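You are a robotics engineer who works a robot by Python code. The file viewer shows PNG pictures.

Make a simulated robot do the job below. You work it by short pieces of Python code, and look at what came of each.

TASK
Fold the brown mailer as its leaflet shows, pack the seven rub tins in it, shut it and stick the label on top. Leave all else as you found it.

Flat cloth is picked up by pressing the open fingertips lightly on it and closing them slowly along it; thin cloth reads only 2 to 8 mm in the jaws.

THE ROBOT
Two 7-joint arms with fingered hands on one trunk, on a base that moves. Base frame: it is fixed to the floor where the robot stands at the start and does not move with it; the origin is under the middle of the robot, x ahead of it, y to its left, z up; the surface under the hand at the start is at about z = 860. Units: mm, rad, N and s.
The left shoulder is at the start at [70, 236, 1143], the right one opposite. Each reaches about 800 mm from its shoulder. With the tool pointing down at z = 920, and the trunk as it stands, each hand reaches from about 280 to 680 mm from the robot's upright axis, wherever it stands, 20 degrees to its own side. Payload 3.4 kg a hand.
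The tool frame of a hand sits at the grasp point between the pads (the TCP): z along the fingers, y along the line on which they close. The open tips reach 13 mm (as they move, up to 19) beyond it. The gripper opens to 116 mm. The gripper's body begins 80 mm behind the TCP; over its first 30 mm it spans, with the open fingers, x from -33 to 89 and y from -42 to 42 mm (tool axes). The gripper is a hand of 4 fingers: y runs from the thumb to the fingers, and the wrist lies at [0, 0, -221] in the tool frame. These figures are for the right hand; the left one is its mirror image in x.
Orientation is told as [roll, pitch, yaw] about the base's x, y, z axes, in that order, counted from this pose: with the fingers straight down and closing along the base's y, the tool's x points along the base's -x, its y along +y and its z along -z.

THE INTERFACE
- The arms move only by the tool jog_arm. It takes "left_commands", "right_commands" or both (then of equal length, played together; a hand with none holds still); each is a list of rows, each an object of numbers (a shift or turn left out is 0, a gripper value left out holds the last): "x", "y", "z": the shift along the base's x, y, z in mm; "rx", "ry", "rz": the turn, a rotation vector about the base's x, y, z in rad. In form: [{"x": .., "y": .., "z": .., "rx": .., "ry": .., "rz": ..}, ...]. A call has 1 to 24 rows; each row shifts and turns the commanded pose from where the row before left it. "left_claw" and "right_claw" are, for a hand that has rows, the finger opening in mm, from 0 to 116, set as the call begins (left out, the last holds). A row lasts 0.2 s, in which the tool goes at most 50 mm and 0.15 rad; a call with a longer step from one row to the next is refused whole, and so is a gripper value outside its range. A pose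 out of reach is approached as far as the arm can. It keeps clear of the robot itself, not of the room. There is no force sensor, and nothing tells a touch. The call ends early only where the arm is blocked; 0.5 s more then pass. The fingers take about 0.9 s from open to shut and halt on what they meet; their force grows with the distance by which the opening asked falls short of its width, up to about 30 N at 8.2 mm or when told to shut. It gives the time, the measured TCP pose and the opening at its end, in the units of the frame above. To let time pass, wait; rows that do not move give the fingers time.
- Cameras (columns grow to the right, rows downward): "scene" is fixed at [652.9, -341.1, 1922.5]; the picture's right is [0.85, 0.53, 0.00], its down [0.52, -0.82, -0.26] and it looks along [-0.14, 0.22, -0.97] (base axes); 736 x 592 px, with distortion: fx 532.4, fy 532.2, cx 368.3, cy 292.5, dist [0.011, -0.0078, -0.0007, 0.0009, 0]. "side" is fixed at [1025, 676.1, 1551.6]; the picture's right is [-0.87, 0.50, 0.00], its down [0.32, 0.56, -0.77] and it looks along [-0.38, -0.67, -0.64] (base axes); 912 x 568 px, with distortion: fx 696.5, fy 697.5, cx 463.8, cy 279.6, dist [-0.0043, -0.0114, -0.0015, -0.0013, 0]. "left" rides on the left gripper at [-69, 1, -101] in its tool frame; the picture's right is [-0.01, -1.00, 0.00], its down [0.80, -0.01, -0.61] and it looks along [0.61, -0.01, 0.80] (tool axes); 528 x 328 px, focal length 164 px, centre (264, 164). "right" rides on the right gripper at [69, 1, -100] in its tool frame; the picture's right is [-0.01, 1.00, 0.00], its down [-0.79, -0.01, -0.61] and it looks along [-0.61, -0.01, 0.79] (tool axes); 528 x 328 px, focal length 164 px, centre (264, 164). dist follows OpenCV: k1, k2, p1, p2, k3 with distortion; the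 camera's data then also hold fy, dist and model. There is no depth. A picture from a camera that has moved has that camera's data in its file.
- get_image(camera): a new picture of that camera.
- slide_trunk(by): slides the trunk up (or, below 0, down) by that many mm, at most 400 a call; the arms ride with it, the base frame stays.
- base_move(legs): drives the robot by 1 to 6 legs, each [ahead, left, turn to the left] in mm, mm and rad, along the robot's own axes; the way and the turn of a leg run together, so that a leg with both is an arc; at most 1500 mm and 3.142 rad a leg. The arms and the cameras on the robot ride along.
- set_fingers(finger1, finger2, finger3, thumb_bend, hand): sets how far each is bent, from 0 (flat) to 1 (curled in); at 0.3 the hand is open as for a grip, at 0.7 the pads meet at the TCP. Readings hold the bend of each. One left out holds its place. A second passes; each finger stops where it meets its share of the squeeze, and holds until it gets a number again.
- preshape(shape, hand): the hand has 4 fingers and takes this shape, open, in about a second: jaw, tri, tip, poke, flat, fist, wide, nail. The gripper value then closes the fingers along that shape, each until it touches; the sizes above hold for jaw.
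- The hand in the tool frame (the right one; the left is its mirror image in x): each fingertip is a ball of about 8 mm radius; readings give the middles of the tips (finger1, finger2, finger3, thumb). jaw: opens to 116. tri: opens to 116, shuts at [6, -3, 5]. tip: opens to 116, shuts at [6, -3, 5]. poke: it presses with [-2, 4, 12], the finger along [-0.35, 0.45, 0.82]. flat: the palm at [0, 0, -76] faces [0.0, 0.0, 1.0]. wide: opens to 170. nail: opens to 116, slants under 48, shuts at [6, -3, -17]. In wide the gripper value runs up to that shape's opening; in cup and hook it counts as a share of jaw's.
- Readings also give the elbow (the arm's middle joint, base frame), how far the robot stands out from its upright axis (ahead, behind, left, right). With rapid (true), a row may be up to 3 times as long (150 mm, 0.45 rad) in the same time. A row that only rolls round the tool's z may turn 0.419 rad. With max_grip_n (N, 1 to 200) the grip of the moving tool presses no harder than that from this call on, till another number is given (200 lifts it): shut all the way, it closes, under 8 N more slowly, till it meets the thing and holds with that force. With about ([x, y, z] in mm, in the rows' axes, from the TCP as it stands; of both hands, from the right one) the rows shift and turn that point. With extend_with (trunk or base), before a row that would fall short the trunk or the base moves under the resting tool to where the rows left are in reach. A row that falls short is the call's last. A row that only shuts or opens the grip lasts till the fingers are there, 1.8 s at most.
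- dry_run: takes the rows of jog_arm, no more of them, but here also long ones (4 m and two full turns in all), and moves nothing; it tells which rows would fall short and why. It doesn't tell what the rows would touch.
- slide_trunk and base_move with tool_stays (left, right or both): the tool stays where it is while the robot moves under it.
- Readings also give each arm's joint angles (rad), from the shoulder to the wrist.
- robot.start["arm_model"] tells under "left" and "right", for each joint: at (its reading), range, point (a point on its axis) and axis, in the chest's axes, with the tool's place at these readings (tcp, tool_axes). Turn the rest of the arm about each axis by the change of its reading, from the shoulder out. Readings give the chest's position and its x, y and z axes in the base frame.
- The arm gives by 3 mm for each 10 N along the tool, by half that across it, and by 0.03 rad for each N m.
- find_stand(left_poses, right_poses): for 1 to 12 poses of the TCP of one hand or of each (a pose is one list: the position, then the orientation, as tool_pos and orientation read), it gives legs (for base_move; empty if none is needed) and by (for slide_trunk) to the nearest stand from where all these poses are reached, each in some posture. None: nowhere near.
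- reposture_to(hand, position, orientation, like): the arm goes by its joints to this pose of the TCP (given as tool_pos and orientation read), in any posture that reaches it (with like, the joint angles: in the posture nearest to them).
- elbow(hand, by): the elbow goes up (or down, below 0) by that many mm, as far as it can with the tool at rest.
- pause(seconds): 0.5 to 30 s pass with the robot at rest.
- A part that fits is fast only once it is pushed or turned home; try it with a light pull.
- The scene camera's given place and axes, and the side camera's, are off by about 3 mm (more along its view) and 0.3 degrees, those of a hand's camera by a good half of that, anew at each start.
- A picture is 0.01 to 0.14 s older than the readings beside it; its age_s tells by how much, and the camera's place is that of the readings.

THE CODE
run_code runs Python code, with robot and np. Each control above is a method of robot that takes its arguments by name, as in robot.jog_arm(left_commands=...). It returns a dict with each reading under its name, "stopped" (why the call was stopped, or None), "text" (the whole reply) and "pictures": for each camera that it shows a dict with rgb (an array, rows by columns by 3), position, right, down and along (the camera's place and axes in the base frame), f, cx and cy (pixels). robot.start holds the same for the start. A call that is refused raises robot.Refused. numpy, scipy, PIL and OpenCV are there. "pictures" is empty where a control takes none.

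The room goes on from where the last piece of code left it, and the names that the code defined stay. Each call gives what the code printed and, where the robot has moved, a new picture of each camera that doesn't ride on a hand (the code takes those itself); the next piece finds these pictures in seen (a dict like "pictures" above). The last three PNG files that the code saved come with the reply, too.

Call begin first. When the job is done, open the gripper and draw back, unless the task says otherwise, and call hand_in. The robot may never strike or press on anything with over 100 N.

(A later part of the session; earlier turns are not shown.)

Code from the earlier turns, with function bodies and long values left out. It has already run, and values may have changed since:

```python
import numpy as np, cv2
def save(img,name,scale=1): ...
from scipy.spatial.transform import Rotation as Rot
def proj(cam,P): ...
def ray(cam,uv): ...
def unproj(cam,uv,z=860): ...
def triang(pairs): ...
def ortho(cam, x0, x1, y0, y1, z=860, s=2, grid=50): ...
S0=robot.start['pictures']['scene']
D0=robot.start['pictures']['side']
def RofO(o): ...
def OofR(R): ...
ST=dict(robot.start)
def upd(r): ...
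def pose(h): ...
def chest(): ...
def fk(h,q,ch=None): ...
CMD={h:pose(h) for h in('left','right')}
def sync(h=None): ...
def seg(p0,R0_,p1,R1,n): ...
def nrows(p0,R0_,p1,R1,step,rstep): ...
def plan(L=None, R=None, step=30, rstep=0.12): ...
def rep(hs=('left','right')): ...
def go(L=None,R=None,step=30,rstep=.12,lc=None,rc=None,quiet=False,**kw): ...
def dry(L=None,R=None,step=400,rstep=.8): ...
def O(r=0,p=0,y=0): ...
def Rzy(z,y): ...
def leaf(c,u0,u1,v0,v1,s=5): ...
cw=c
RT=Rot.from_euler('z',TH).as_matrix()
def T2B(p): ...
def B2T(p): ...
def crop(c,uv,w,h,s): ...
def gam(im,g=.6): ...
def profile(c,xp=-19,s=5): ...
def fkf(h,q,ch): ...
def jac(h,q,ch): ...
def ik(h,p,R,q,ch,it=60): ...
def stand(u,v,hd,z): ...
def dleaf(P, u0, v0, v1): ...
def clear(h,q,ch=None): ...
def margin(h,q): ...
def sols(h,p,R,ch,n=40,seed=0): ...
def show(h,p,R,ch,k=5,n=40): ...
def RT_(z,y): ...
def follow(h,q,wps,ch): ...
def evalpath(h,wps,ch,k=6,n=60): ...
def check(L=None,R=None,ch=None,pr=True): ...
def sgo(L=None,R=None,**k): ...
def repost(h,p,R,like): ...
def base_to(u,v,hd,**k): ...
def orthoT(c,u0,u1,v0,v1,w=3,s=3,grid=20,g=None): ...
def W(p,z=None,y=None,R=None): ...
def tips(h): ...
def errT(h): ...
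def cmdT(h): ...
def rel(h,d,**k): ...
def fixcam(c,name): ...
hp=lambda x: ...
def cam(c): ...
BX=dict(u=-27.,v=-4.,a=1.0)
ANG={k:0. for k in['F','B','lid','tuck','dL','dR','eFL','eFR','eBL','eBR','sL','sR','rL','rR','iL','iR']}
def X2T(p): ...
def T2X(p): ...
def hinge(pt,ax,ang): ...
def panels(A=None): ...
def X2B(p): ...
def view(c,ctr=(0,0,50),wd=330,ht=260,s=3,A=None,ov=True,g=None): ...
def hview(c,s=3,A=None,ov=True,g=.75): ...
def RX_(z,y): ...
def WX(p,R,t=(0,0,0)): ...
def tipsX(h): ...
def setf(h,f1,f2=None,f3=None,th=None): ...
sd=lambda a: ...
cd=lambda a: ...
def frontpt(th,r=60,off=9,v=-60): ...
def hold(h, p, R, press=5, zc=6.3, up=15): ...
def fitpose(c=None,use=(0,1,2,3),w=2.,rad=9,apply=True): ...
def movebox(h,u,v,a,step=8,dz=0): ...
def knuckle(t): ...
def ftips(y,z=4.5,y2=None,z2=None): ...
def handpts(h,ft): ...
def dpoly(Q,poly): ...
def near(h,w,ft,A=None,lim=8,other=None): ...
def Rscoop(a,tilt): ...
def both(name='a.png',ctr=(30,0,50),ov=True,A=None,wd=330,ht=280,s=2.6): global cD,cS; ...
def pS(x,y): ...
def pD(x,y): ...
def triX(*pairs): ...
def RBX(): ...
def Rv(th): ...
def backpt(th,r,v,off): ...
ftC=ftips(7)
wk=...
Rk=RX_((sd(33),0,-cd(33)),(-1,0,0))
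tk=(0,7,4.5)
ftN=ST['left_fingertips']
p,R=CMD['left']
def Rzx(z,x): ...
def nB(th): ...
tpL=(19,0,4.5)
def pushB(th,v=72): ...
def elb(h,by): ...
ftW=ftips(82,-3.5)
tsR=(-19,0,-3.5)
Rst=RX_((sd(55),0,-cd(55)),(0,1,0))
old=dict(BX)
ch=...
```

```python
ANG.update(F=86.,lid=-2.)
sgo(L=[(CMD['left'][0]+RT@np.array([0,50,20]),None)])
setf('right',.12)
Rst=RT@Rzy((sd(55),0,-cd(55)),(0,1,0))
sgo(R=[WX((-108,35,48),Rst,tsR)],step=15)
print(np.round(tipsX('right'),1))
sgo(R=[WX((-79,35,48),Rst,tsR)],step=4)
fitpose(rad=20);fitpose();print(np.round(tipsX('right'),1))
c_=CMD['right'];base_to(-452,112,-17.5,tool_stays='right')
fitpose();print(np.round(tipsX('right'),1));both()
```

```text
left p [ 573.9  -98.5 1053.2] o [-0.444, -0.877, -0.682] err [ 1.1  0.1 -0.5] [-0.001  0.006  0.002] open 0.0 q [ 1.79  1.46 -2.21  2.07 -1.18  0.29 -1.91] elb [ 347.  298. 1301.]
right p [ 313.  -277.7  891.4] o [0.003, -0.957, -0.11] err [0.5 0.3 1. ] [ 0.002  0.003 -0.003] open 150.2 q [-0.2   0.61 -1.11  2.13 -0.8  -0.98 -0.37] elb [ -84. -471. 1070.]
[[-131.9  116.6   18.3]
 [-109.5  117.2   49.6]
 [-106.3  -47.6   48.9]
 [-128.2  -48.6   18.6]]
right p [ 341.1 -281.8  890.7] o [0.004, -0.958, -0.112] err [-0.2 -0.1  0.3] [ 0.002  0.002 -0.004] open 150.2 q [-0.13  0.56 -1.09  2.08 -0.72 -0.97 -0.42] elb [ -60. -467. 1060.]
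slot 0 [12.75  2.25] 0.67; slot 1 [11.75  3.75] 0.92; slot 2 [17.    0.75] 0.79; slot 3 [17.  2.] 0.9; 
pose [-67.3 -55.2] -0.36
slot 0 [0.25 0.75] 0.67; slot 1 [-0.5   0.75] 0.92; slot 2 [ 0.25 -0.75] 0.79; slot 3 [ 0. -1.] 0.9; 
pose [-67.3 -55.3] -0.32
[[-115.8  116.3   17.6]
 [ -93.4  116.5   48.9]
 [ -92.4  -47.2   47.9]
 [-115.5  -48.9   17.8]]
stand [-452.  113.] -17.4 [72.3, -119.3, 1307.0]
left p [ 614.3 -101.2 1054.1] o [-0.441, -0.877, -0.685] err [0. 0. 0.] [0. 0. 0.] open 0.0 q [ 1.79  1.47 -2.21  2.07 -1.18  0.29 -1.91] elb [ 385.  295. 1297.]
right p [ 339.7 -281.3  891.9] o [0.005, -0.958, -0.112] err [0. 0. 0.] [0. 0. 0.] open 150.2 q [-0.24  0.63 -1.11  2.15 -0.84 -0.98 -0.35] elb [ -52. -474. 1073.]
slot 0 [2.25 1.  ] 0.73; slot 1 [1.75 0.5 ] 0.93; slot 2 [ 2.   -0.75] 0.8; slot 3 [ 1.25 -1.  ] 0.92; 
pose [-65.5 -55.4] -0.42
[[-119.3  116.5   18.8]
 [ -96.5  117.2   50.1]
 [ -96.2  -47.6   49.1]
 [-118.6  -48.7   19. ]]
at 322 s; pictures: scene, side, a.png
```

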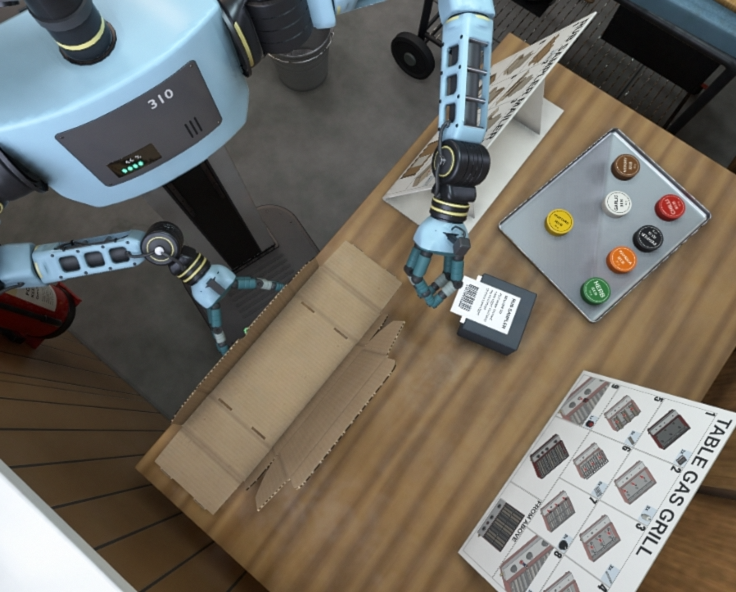

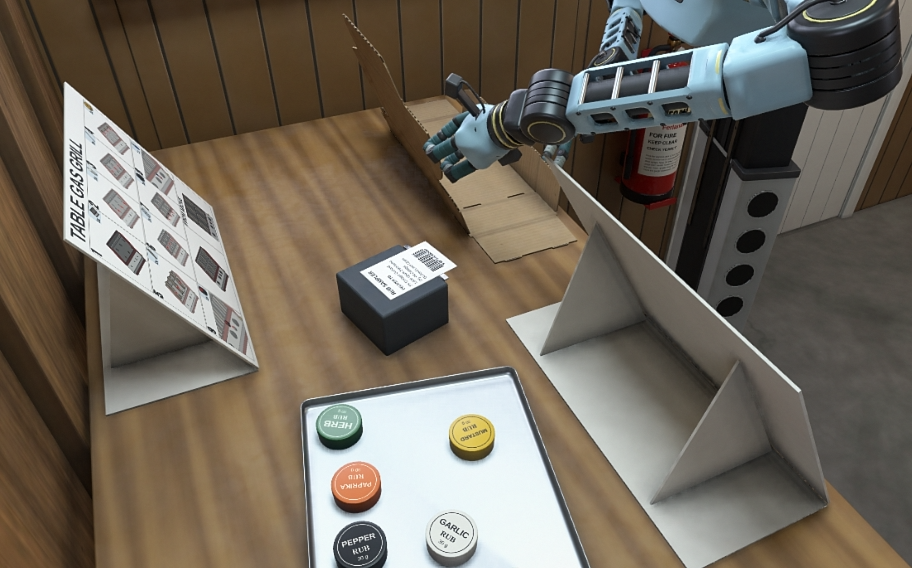

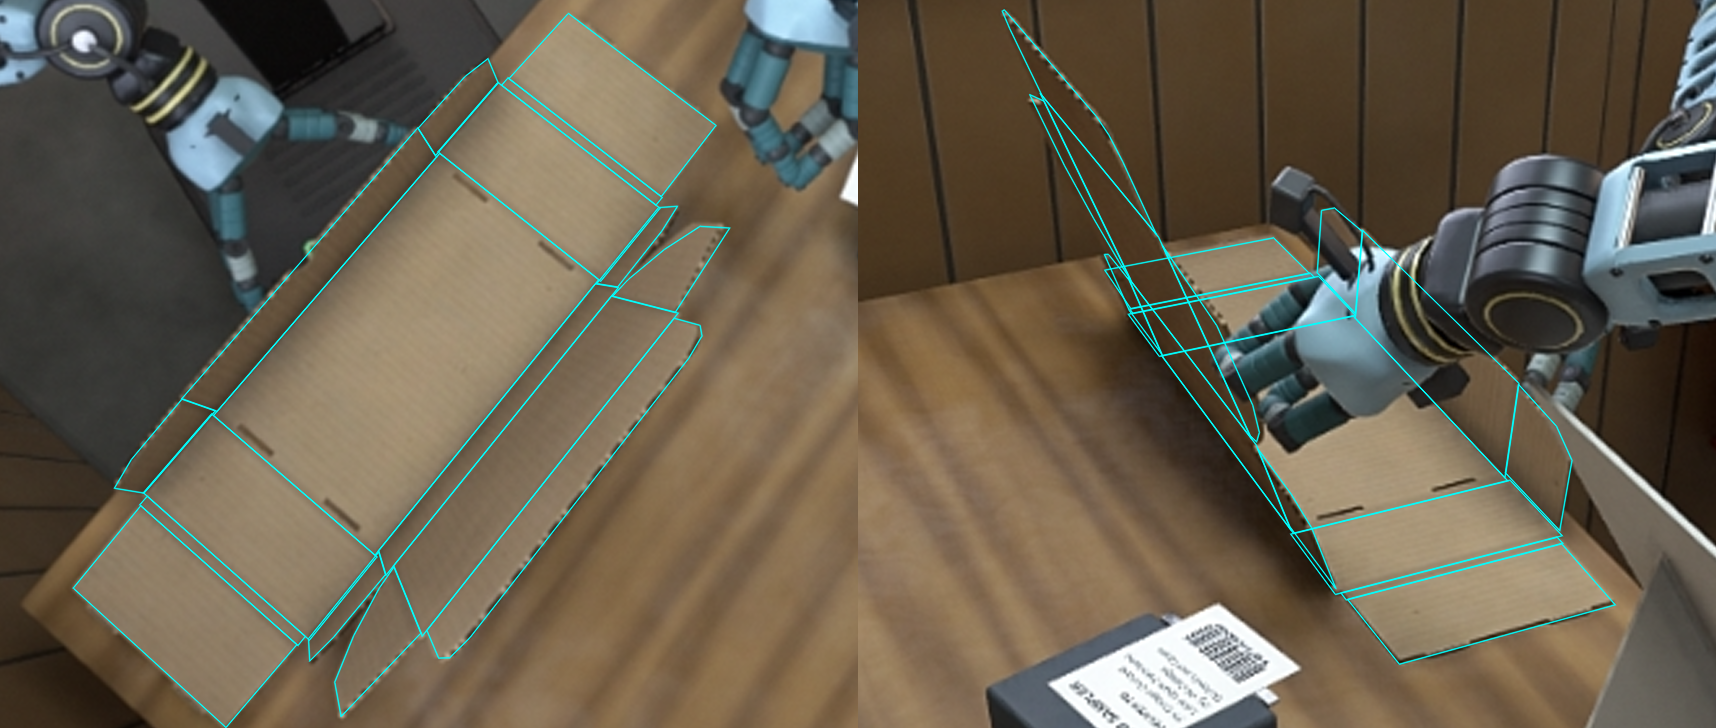

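```python
def nearpath(h,wps,ft,A=None,lim=3,other=None,n=None):
    cur=CMD[h];bad={}
    for j,w in enumerate(wps):
        k=nrows(cur[0],cur[1],w[0],w[1],12,.1);rv=Rot.from_matrix(w[1]@cur[1].T).as_rotvec()
        for i in range(1,k+1):
            for s in near(h,(cur[0]+(w[0]-cur[0])*i/k,Rot.from_rotvec(rv*i/k).as_matrix()@cur[1]),ft,A,lim,other):
                nm,d=s.rsplit(' ',1);key=(j,nm.rstrip('0123'));bad[key]=min(bad.get(key,99),float(d))
        cur=w
    print('near',h,bad);return bad
def pushL(th,r=140,v=112,off=9.5):
    f=np.clip((th-70)/70,0,1);z=np.array([-.25,-.85,-.45])*(1-f)+np.array([.05,-.7,-.7])*f
    return WX(backpt(th,r,v,off),RBX()@Rzx(z,nB(min(max(th,70),115))),tpL)
w0=pushL(62)
app=[(w0[0]+RT@np.array([-10,95,40]),w0[1]),w0]
nearpath('left',app,ftC)
ths=(70,80,90,100,110,120,130,136,141)
for th in ths:print(th,near('left',pushL(th),ftC,{'B':th-4 if th>90 else max(th,72),'lid':9 if th>90 else 0},3,(CMD['right'],ftW)),near('right',CMD['right'],ftW,{'B':th-4,'lid':9},15))
check(L=app+[pushL(t) for t in ths])
```

```text
near left {}
70 ['dL-back 2'] ['F-tip2 3', 'F-dist2 9', 'eFL-tip1 7']
80 ['lid-tip3 0', 'lid-dist3 1', 'dL-back 1', 'dL-tip0 1', 'dL-dist0 1'] ['F-tip2 3', 'F-dist2 9', 'eFL-tip1 7']
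90 ['lid-tip0 0', 'lid-dist3 2', 'dL-tip0 1', 'dL-dist0 2', 'dL-back 2'] ['F-tip2 3', 'F-dist2 9', 'eFL-tip1 7']
100 ['lid-tip0 0', 'dL-tip0 1', 'dL-dist0 2'] ['F-tip2 3', 'F-dist2 9', 'eFL-tip1 7']
110 ['lid-tip0 0', 'dL-tip0 1', 'dL-dist0 2'] ['F-tip2 3', 'F-dist2 9', 'eFL-tip1 7']
120 ['lid-tip0 0', 'dL-tip0 1', 'dL-dist0 2'] ['F-tip2 3', 'F-dist2 9', 'eFL-tip1 7']
130 ['lid-tip0 -1', 'dL-tip0 -0', 'dL-dist0 1'] ['F-tip2 3', 'F-dist2 9', 'eFL-tip1 7']
136 ['lid-tip0 -1', 'dL-tip0 -1', 'dL-dist0 1'] ['F-tip2 3', 'F-dist2 9', 'eFL-tip1 7']
141 ['lid-tip0 -1', 'dL-tip0 -1', 'dL-dist0 1'] ['F-tip2 3', 'F-dist2 9', 'eFL-tip1 7']
check left reach True margin 0.01 ('leaf', 1) qend [ 1.83  0.76 -2.56  2.18 -0.12 -0.18 -1.99]
at 322 s; pictures: none, as the robot has not moved
```

```python
def trace(h,wps,q=None,ch=None,k=2):
    ch=ch or chest();o=follow(h,np.array(ST[h+'_joint angles']) if q is None else q,wps,ch)
    for x in o[::k]+[o[-1]]:print('   ',np.round(x[0],2),x[1],clear(h,x[0],ch),np.round(B2T(fkf(h,x[0],ch)[2][3])))
print(clear('left',np.array(ST['left_joint angles'])))
trace('left',app+[pushL(t) for t in ths],k=3)
def pushL(th,r=140,v=112,off=9.5):
    f=np.clip((th-70)/70,0,1);z=np.array([-.32,-.72,-.6])*(1-f)+np.array([.0,-.5,-.87])*f
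    return WX(backpt(th,r,v,off),RBX()@Rzx(z,nB(min(max(th,70),115))),tpL)
w0=pushL(63);app=[(w0[0]+RT@np.array([-10,95,30]),w0[1]),w0]
nearpath('left',app,ftC)
trace('left',app+[pushL(t) for t in ths],k=3)
```

```text
('leaf', 0)
    [ 1.78  1.44 -2.2   2.03 -1.08  0.34 -1.9 ] True ('leaf', 1) [-178.  557.  442.]
    [ 1.75  1.33 -2.16  1.89 -0.82  0.49 -1.86] True ('leaf', 10) [-154.  542.  446.]
    [ 1.69  1.22 -2.12  1.73 -0.6   0.65 -1.81] True ('leaf', 24) [-131.  523.  445.]
    [ 1.62  1.11 -2.09  1.54 -0.4   0.81 -1.73] True ('leaf', 23) [-109.  500.  439.]
    [ 1.53  0.99 -2.08  1.34 -0.23  0.99 -1.64] True ('leaf', 20) [-90. 474. 426.]
    [ 1.44  0.85 -2.06  1.16 -0.11  1.1  -1.56] True ('leaf', 9) [-73. 442. 407.]
    [ 1.36  0.67 -2.03  1.01 -0.07  1.05 -1.56] True ('leaf', 2) [-59. 395. 386.]
    [ 1.42  0.73 -2.04  1.24 -0.12  0.87 -1.58] True ('leaf', 10) [-62. 412. 400.]
    [ 1.52  0.87 -2.09  1.57 -0.26  0.63 -1.66] True ('leaf', 13) [-73. 445. 422.]
    [ 1.63  0.93 -2.2   1.83 -0.43  0.41 -1.68] True ('leaf', 34) [-81. 462. 441.]
    [ 1.88  0.8  -2.55  2.11 -0.6  -0.02 -1.52] True ('leaf', 74) [-71. 436. 485.]
    [ 1.83  0.76 -2.56  2.18 -0.12 -0.18 -1.99] True ('leaf', 83) [-66. 428. 478.]
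near left {}
    [ 1.8   1.43 -2.21  2.03 -1.14  0.35 -1.84] True ('leaf', 4) [-177.  557.  443.]
    [ 1.79  1.31 -2.19  1.9  -0.96  0.51 -1.7 ] True ('leaf', 20) [-149.  538.  451.]
    [ 1.75  1.17 -2.16  1.73 -0.75  0.68 -1.61] True ('leaf', 36) [-121.  513.  454.]
    [ 1.67  1.03 -2.13  1.51 -0.55  0.87 -1.52] True ('leaf', 41) [-96. 484. 448.]
    [ 1.58  0.88 -2.11  1.26 -0.37  1.08 -1.42] True ('leaf', 38) [-75. 449. 433.]
    [ 1.49  0.72 -2.09  1.09 -0.29  1.12 -1.37] True ('leaf', 35) [-58. 408. 415.]
    [ 1.42  0.53 -2.06  0.91 -0.26  1.1  -1.36] True ('leaf', 37) [-49. 358. 396.]
    [ 1.56  0.69 -2.12  1.32 -0.37  0.86 -1.33] True ('leaf', 52) [-54. 400. 430.]
    [ 1.71  0.76 -2.22  1.62 -0.54  0.65 -1.29] True ('leaf', 64) [-61. 421. 459.]
    [ 1.87  0.74 -2.37  1.85 -0.73  0.45 -1.19] True ('leaf', 87) [-64. 420. 490.]
    [ 1.96  0.6  -2.52  2.11 -1.77  0.26 -0.03] True ('leaf', 119) [-59. 387. 515.]
    [ 1.91  0.61 -2.48  2.13 -1.97  0.33  0.16] True ('leaf', 118) [-57. 389. 503.]
at 322 s; pictures: none, as the robot has not moved
```

```python
def stat():
    s=cam('scene');d=cam('side');out=[]
    for nm,c0,c,(x0,y0,x1,y1) in[('leafS',S0,s,(520,10,600,130)),('leafD',D0,d,(640,380,840,560)),('disp',D0,d,(335,275,450,355)),('grill',D0,d,(60,200,260,415)),('tray',S0,s,(520,130,715,320))]:
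        a=cv2.cvtColor(c0['rgb'],cv2.COLOR_RGB2GRAY).astype(np.float32)[y0:y1,x0:x1];b=cv2.cvtColor(c['rgb'],cv2.COLOR_RGB2GRAY).astype(np.float32)[y0:y1,x0:x1]
        (dx,dy),r=cv2.phaseCorrelate(a,b,cv2.createHanningWindow(a.shape[::-1],cv2.CV_32F));out.append('%s %.1f %.1f (%.2f)'%(nm,dx,dy,r))
    print('; '.join(out))
stat()
elb('left',60)
check(L=app+[pushL(t) for t in ths])
sgo(L=app,step=20)
sgo(L=[pushL(t) for t in(70,80,90,100,110)],step=10,rstep=.08)
both('b.png',ctr=(30,30,100),A={'B':106,'lid':7})
```

```text
leafS 0.0 0.0 (0.97); leafD -0.1 -0.0 (0.97); disp -0.0 0.0 (1.01); grill -0.0 -0.0 (0.99); tray -0.0 -0.0 (1.00)
left elbowT [-184.  556.  445.] [ 1.79  1.46 -2.22  2.06 -1.15  0.28 -1.94] ('leaf', -2)
check left reach True margin 0.02 ('leaf', 3) qend [ 1.89  0.62 -2.47  2.14 -2.01  0.34  0.2 ]
check left reach True margin 0.34 ('leaf', 3) qend [ 1.42  0.53 -2.07  0.93 -0.25  1.08 -1.36]
Traceback (most recent call last):
  File "code58", line 11, in <module>
    sgo(L=app,step=20)
    ~~~^^^^^^^^^^^^^^^
  File "code14", line 16, in sgo
    if not check(L,R,pr=False): raise RuntimeError('check failed')
                                ^^^^^^^^^^^^^^^^^^^^^^^^^^^^^^^^^^
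RuntimeError: check failed
at 323 s; pictures: scene, side
```

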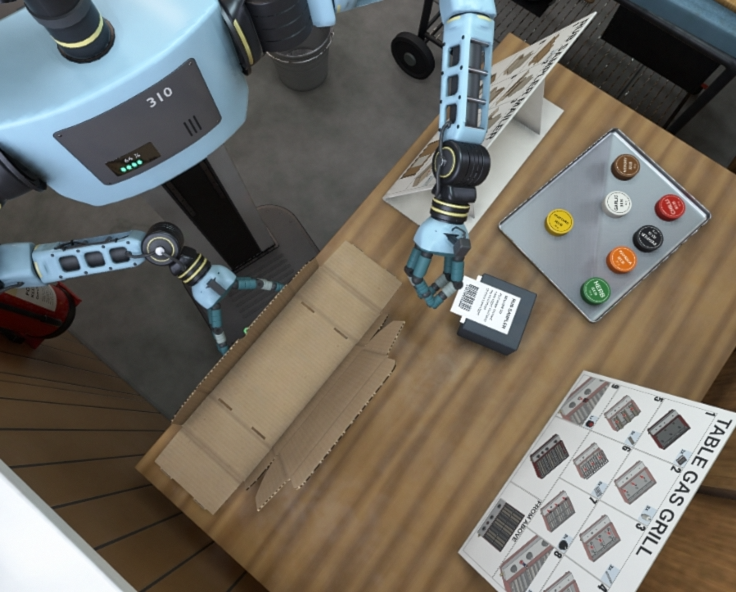

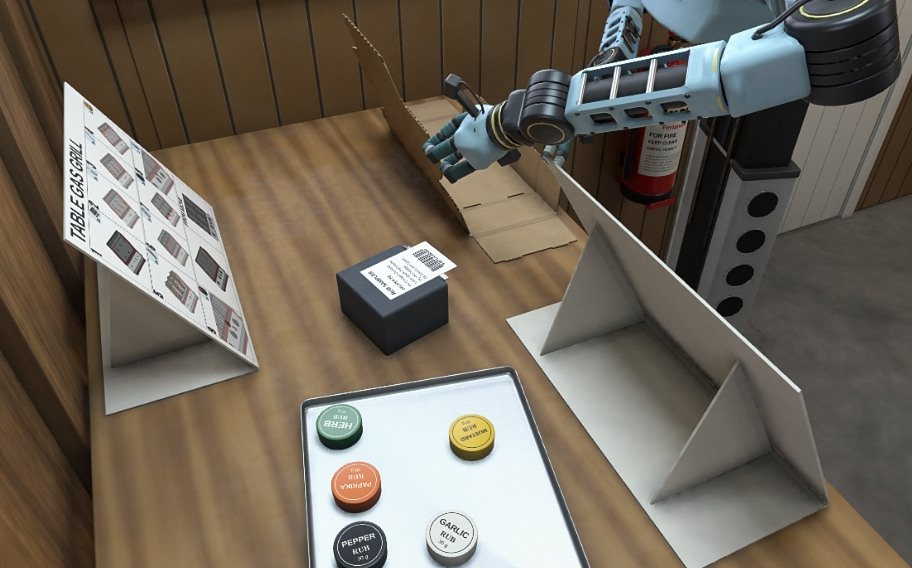

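```python
go(L=(CMD['left'][0]+RT@np.array([5,-10,40]),None));print(clear('left',np.array(ST['left_joint angles'])))
app=[(w0[0]+RT@np.array([-10,95,60]),w0[1]),w0]
nearpath('left',app,ftC);check(L=app+[pushL(t) for t in ths])
sgo(L=app,step=20)
sgo(L=[pushL(t) for t in(70,80,90,100,110)],step=10,rstep=.08)
both('b.png',ctr=(30,30,100),A={'B':106,'lid':7})
```

```text
left p [ 617.8 -111.7 1094. ] o [-0.443, -0.875, -0.685] err [-0.7 -0.   0.2] [ 0.     0.002 -0.002] open 0.0 q [ 1.84  1.48 -2.12  2.11 -1.29  0.4  -1.72] elb [ 385.  298. 1305.]
('leaf', 35)
near left {(1, 'dL-tip'): -4.0, (1, 'dL-dist'): -4.0}
check left reach True margin 0.03 ('leaf', 33) qend [ 1.92  0.61 -2.48  2.15 -1.99  0.33  0.19]
left p [ 623.2 -235.7  979.2] o [-0.846, 0.415, -0.185] err [ 0.1 -2.2  1.7] [0.002 0.001 0.003] open 0.0 q [ 1.38  0.57 -1.94  0.96 -0.38  1.09 -1.3 ] elb [ 499.   92. 1249.]
left p [ 513.1 -226.  1003.3] o [-0.682, -0.034, -0.383] err [ 0.6 -0.7  2.3] [-0.002  0.002 -0.001] open 0.0 q [ 1.76  0.83 -2.23  1.88 -0.94  0.51 -1.04] elb [ 490.  161. 1330.]
at 331 s; pictures: scene, side, b.png
```

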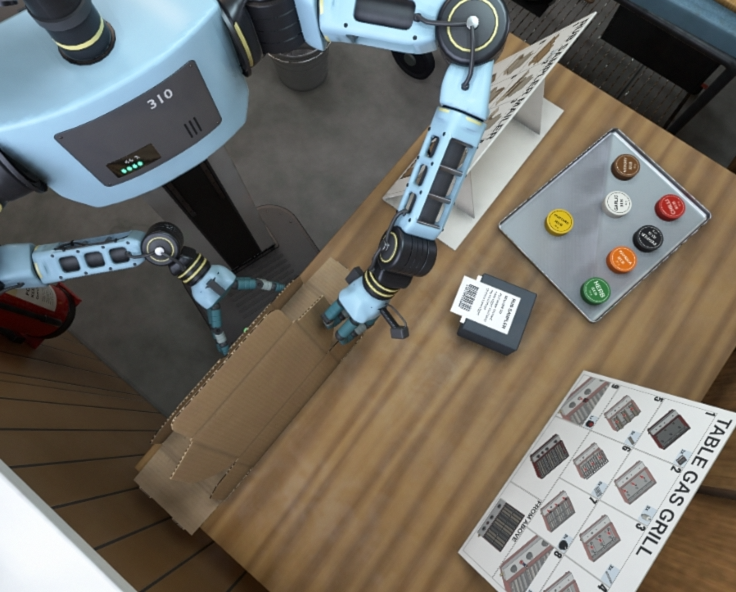

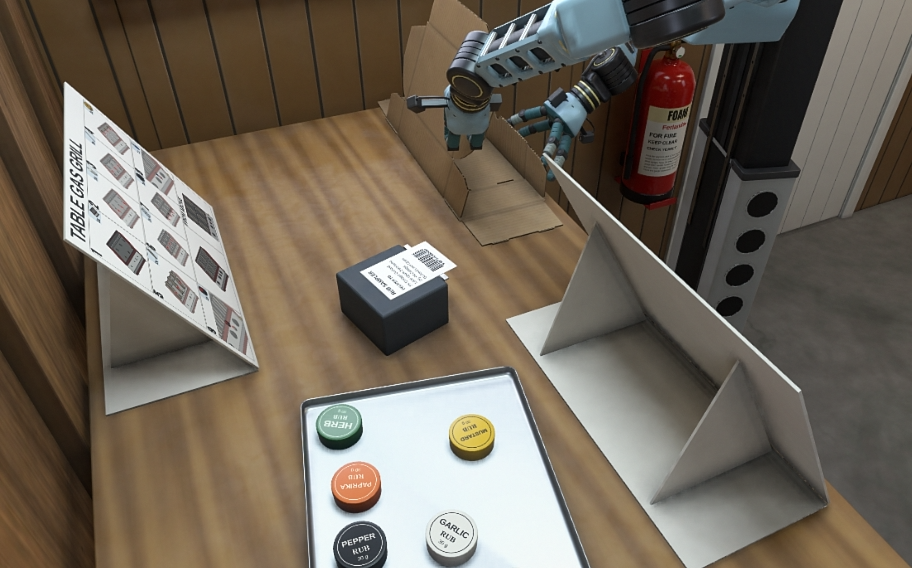

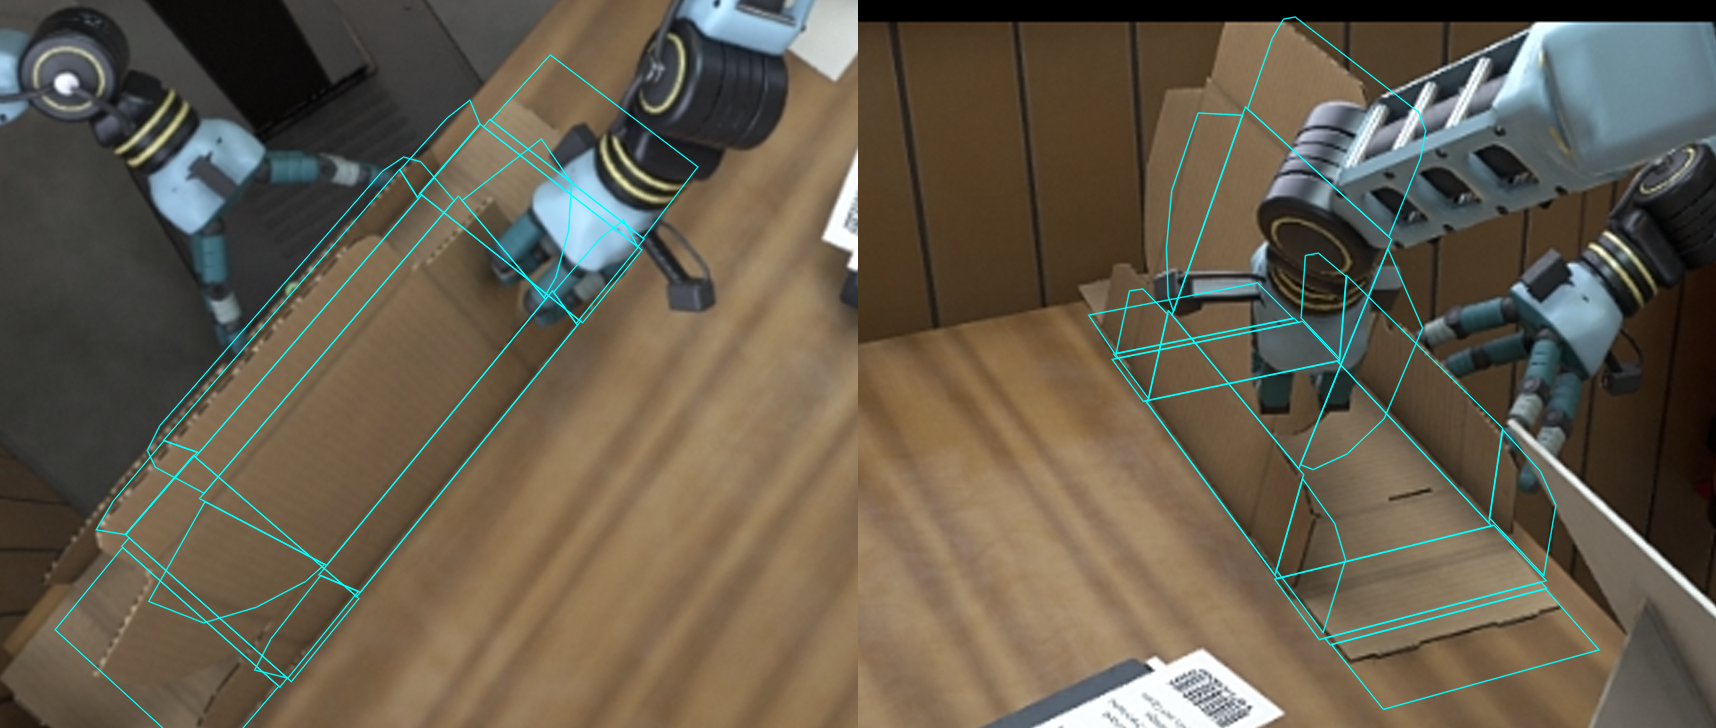

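```python
sgo(L=[pushL(t) for t in(100,90,80,70,60)],step=10,rstep=.08)
sgo(L=[(CMD['left'][0]+RT@np.array([0,70,30]),None)],step=15)
s=cam('scene');save(orthoT(s,-220,140,-420,220,s=2.4),'a.png')
BX.update(u=-68,v=-105,a=-4)
fitpose(s,rad=20);fitpose(s);both('b.png')
```

```text
left p [ 627.7 -234.   973. ] o [-0.844, 0.416, -0.192] err [-1.6  0.2 -0.6] [ 0.004  0.001 -0.004] open 0.0 q [ 1.34  0.55 -1.88  0.89 -0.42  1.13 -1.3 ] elb [ 496.   83. 1242.]
left p [ 637.7 -164.5 1003.3] o [-0.847, 0.412, -0.191] err [ 1.1  0.1 -0.3] [ 0.    -0.002 -0.002] open 0.0 q [ 1.44  0.76 -1.93  1.06 -0.42  1.18 -1.32] elb [ 493.  141. 1265.]
slot 0 [-7.25 -0.75] 0.66; slot 1 [-8.   3.5] 0.89; slot 2 [ 5.5 -2.5] 0.62; slot 3 [4.75 2.25] 0.79; 
pose [ -69.2 -104.3] -1.07
slot 0 [0.25 0.75] 0.69; slot 1 [-0.25  0.75] 0.9; slot 2 [ 0.5 -1. ] 0.61; slot 3 [-0.25 -0.75] 0.82; 
pose [ -69.1 -104.4] -1.03
at 337 s; pictures: scene, side, a.png, b.png
```

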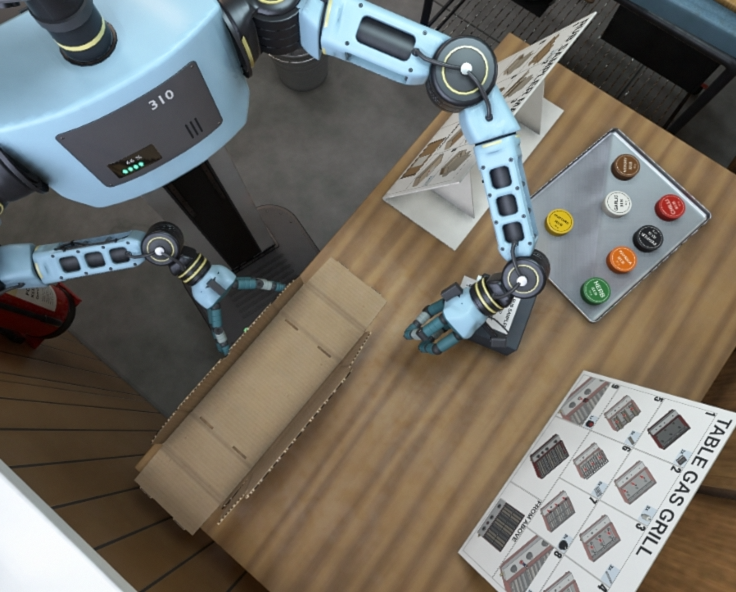

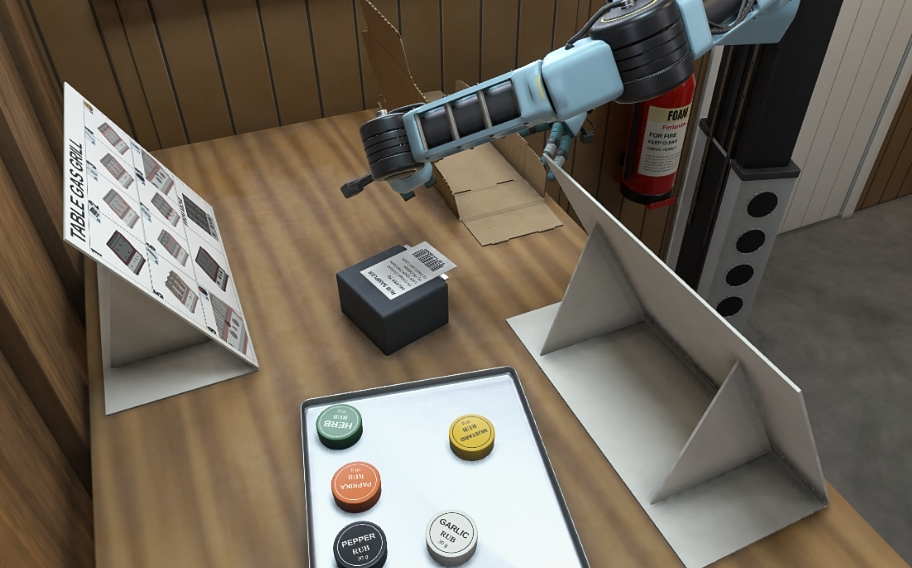

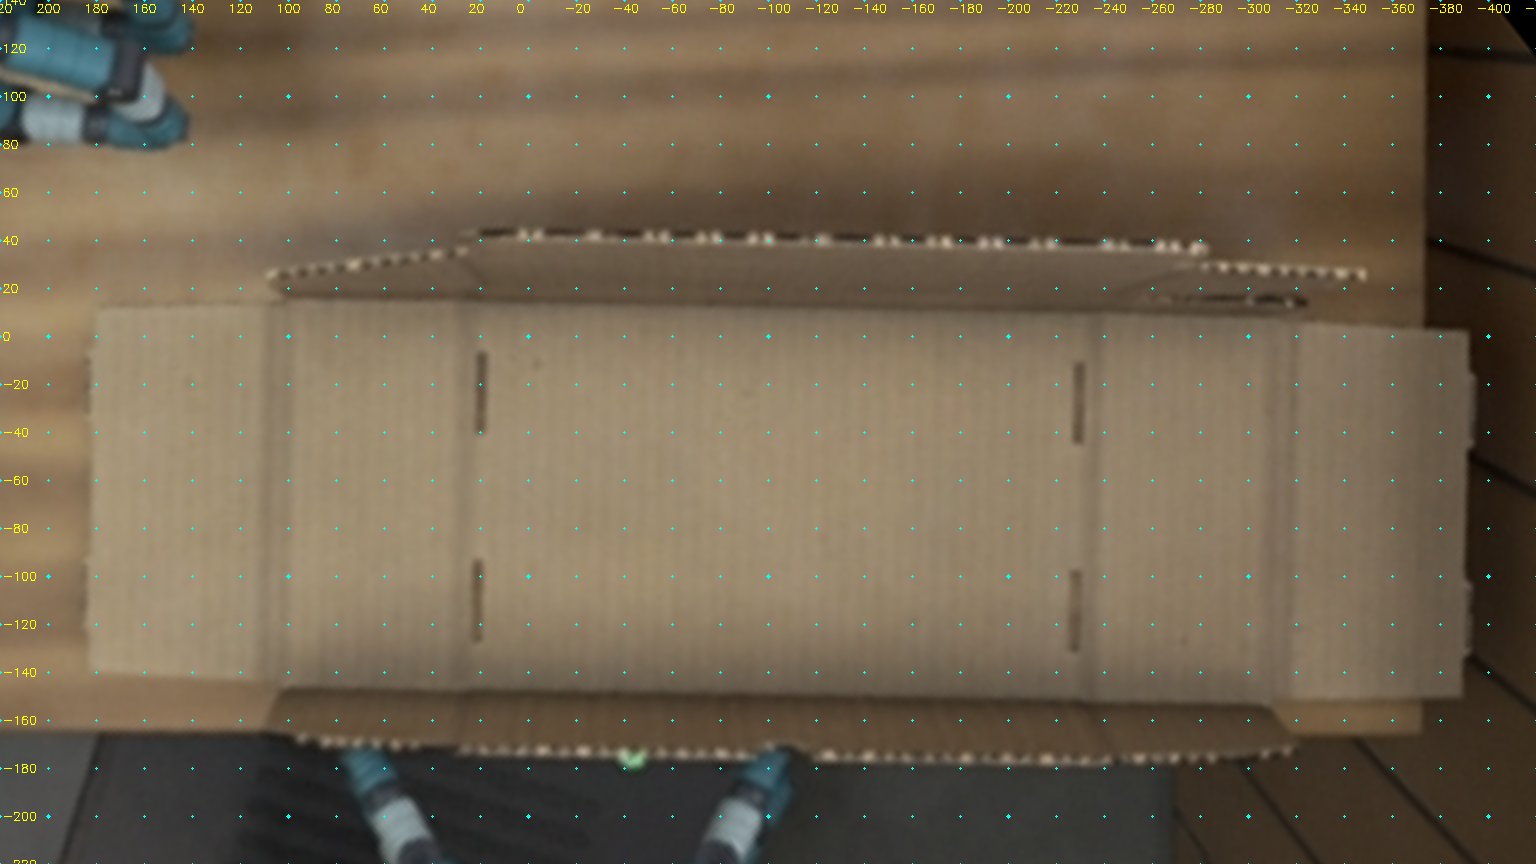

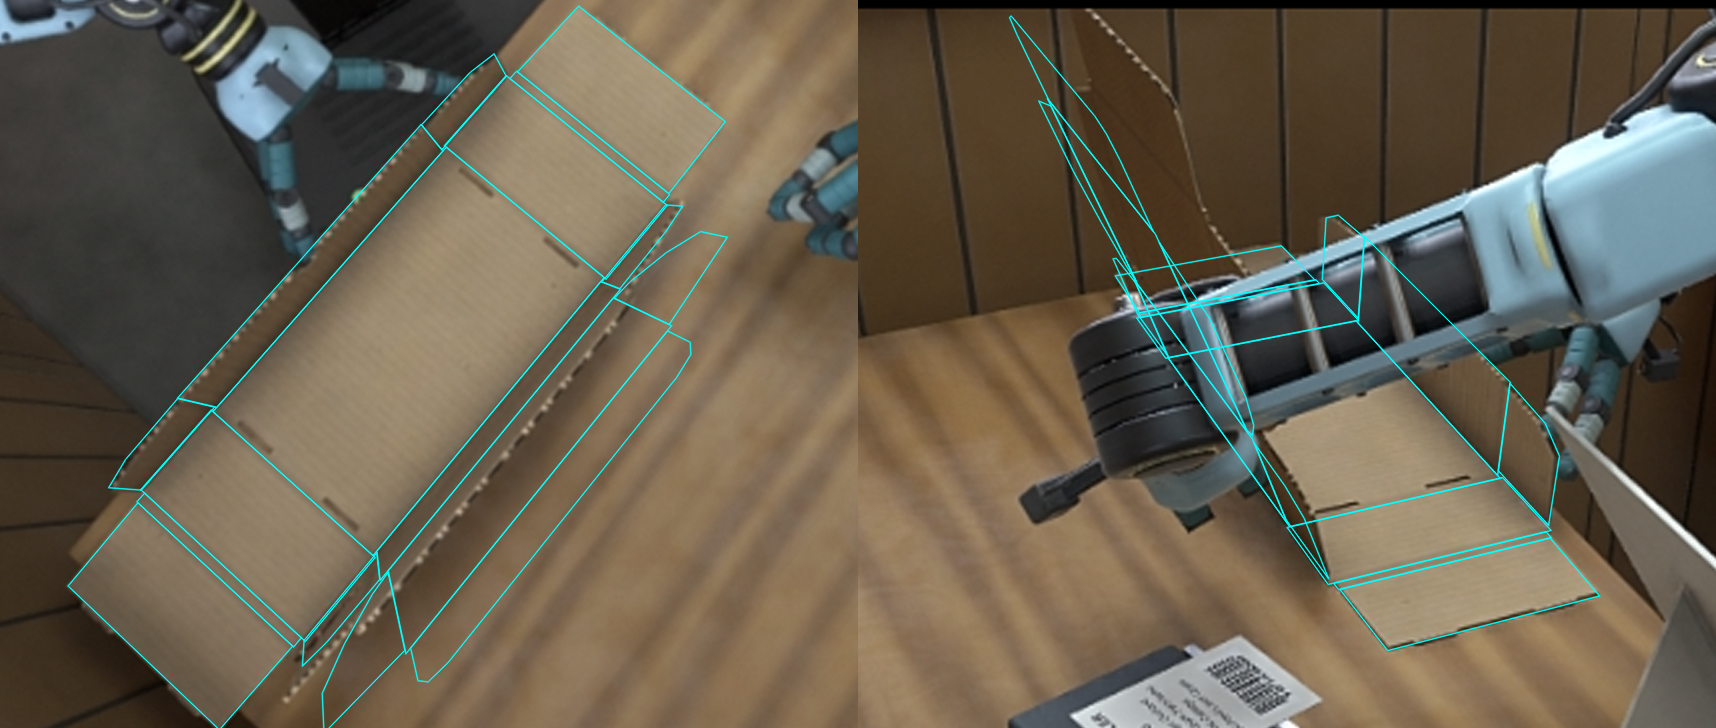

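```python
ANG.update(B=80.,lid=-1.)
def curft(h): return ST[h+'_fingertips']
def mv(h,wps,allow=(),lim=2,A=None,ft=None,**k):
    if isinstance(wps,tuple):wps=[wps]
    o='left' if h=='right' else 'right';cur=CMD[h];W_=[]
    for w in wps:
        cur=(cur[0] if w[0] is None else w[0],cur[1] if w[1] is None else w[1]);W_.append(cur)
    import io,contextlib
    with contextlib.redirect_stdout(io.StringIO()): bad=nearpath(h,W_,ft or curft(h),A,lim,(CMD[o],curft(o)))
    bad={kk:v for kk,v in bad.items() if v<(6 if kk[1][:4] in('HAND','DISP') else lim) and not any(kk[1].startswith(a) for a in allow)}
    if bad: raise RuntimeError('near: %s'%bad)
    return sgo(**{'L' if h=='left' else 'R':W_},**k)
mv('right',[(CMD['right'][0]+RT@np.array([-25,-60,-5]),None)],allow=('F-','eFL'))
Rq=RX_((sd(1),-.1,-1),(-1,0,0))
mv('left',[W((20,190,190),(0,-.4,-.9),(0,1,0)),WX((-70,130,150),Rq),WX((-85,75,110),Rq)],lc=45,ft=ftips(30))
mv('left',[WX((-85,75,48),Rq)],step=15)
both()
```

```text
right p [ 310.7 -336.9  885. ] o [0.012, -0.958, -0.114] err [ 2.1  1.5 -1.9] [ 0.004 -0.     0.004] open 150.2 q [-0.31  0.86 -1.04  2.22 -0.86 -0.88 -0.19] elb [ -73. -520. 1118.]
left p [ 354.8 -292.4  968.3] o [-0.016, 0.099, 1.45] err [-1.  -1.4 -1.7] [0.001 0.001 0.002] open 44.7 q [ 1.63  0.16 -1.98  1.93 -1.74  1.09  2.09] elb [ 487.  -24. 1309.]
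Traceback (most recent call last):
  File "code61", line 17, in <module>
    mv('left',[WX((-85,75,48),Rq)],step=15)
    ~~^^^^^^^^^^^^^^^^^^^^^^^^^^^^^^^^^^^^^
  File "code61", line 12, in mv
    if bad: raise RuntimeError('near: %s'%bad)
            ^^^^^^^^^^^^^^^^^^^^^^^^^^^^^^^^^^
RuntimeError: near: {(0, 'HAND tip0-dist'): -2.0, (0, 'HAND dist0-dist'): -7.0}
at 343 s; pictures: scene, side
```

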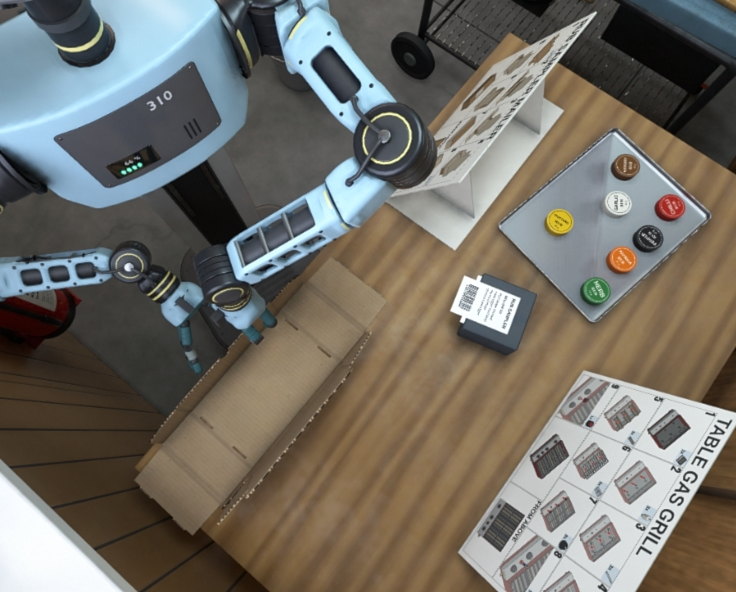

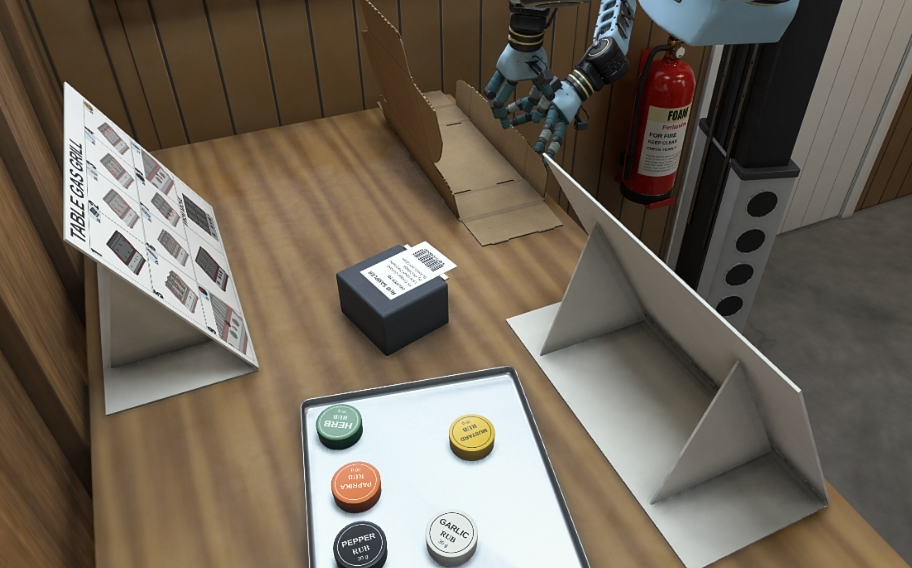

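```python
go(R=(CMD['right'][0]+RT@np.array([-10,0,0]),None),rc=0,quiet=True);upd(robot.pause(seconds=1))
elb('right',-35)
mv('left',[WX((-85,75,48),Rq)],step=15)
go(L=(None,None),lc=0,max_grip_n=16,quiet=True);print(np.round(tipsX('left'),1))
movebox('left',-66,-45,0)
go(L=(None,None),lc=45,max_grip_n=200,quiet=True)
mv('left',[WX((-85,85,125),None if 0 else CMD['left'][1])],allow=('F-',))
fitpose();both()
```

```text
right elbowT [-569. -299.  258.] [-0.38  0.86 -1.    2.22 -0.91 -0.87 -0.18] ('sill', 30)
Traceback (most recent call last):
  File "code62", line 4, in <module>
    mv('left',[WX((-85,75,48),Rq)],step=15)
    ~~^^^^^^^^^^^^^^^^^^^^^^^^^^^^^^^^^^^^^
  File "code61", line 12, in mv
    if bad: raise RuntimeError('near: %s'%bad)
            ^^^^^^^^^^^^^^^^^^^^^^^^^^^^^^^^^^
RuntimeError: near: {(0, 'HAND tip1-dist'): 5.0, (0, 'HAND dist1-dist'): 2.0}
at 347 s; pictures: scene, side
```

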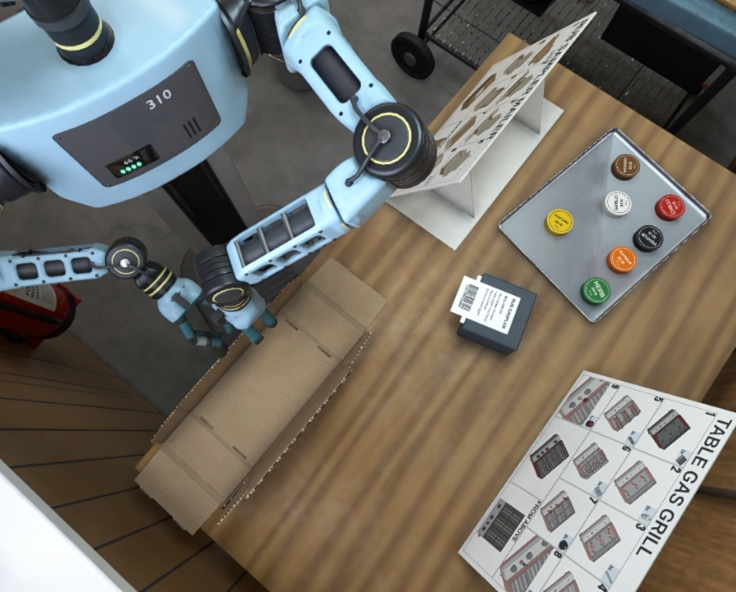

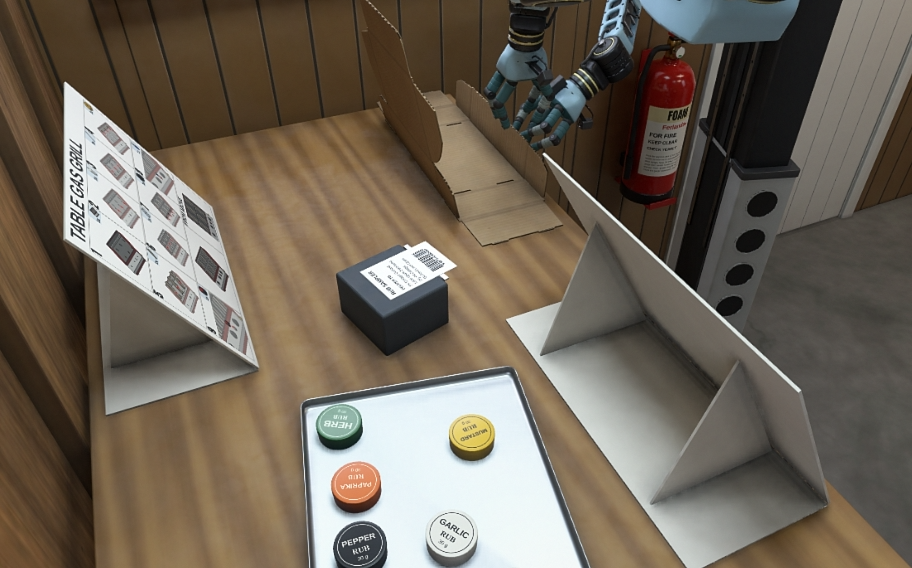

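```python
def planeT(c,uv,ax,val):
    d=ray(c,uv)@RT;o=B2T(c['position']);return o+d*(val-o[ax])/d[ax]
for uv in[(527-1180/3,327-745/3),(527-1172/3,327-722/3),(527-436/3,327-742/3)]:print(np.round(planeT(cw,uv,1,-385)),np.round(planeT(cw,uv,1,-400)))
print(np.round(planeT(S0,(70,524),1,-385)),np.round(planeT(S0,(70,524),1,-400)))
mv('left',[WX((-85,100,110),Rq),WX((-85,100,48),Rq)],step=15)
go(L=(None,None),lc=0,max_grip_n=16,quiet=True);print(np.round(tipsX('left'),1))
movebox('left',-66,-45,0)
go(L=(None,None),lc=45,max_grip_n=200,quiet=True)
mv('left',[WX((-85,100,125),CMD['left'][1])],allow=('F-','eFL'))
fitpose();both()
```

```text
[-561. -385.  288.] [-570. -400.  289.]
[-562. -385.  315.] [-570. -400.  317.]
[ 476. -385.  289.] [ 488. -400.  291.]
[ -94. -385.  293.] [-105. -400.  259.]
left p [ 358.6 -265.6  907.5] o [-0.014, 0.099, 1.449] err [-0.2  0.6 -0.5] [0.001 0.003 0.001] open 44.7 q [ 1.54  0.18 -2.13  1.91 -1.89  0.98  2.14] elb [ 490.  -18. 1285.]
[[-92.3 118.6  41.6]
 [-92.6  81.2  44.6]
 [-79.1  81.8  45.4]
 [-78.5 118.9  40.4]]
left p [ 364.2 -209.1  907.6] o [-0.019, 0.099, 1.462] err [-2.  -0.3 -0.4] [ 0.    -0.002 -0.004] open 0.0 q [ 1.57  0.35 -2.2   2.1  -2.    0.96  2.19] elb [ 503.   31. 1292.]
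left p [ 366.6 -208.8  982.3] o [-0.018, 0.1, 1.463] err [ 0.4  0.  -2.7] [-0.    -0.001 -0.003] open 45.0 q [ 1.74  0.43 -2.08  2.24 -1.8   1.06  2.14] elb [ 505.   49. 1340.]
slot 0 [-2.  0.] 0.71; slot 1 [-2.  0.] 0.92; slot 2 [-1.25 -1.75] 0.81; slot 3 [-1.25 -1.75] 0.86; 
pose [-67.6 -45.9] 0.15
at 356 s; pictures: scene, side, a.png
```

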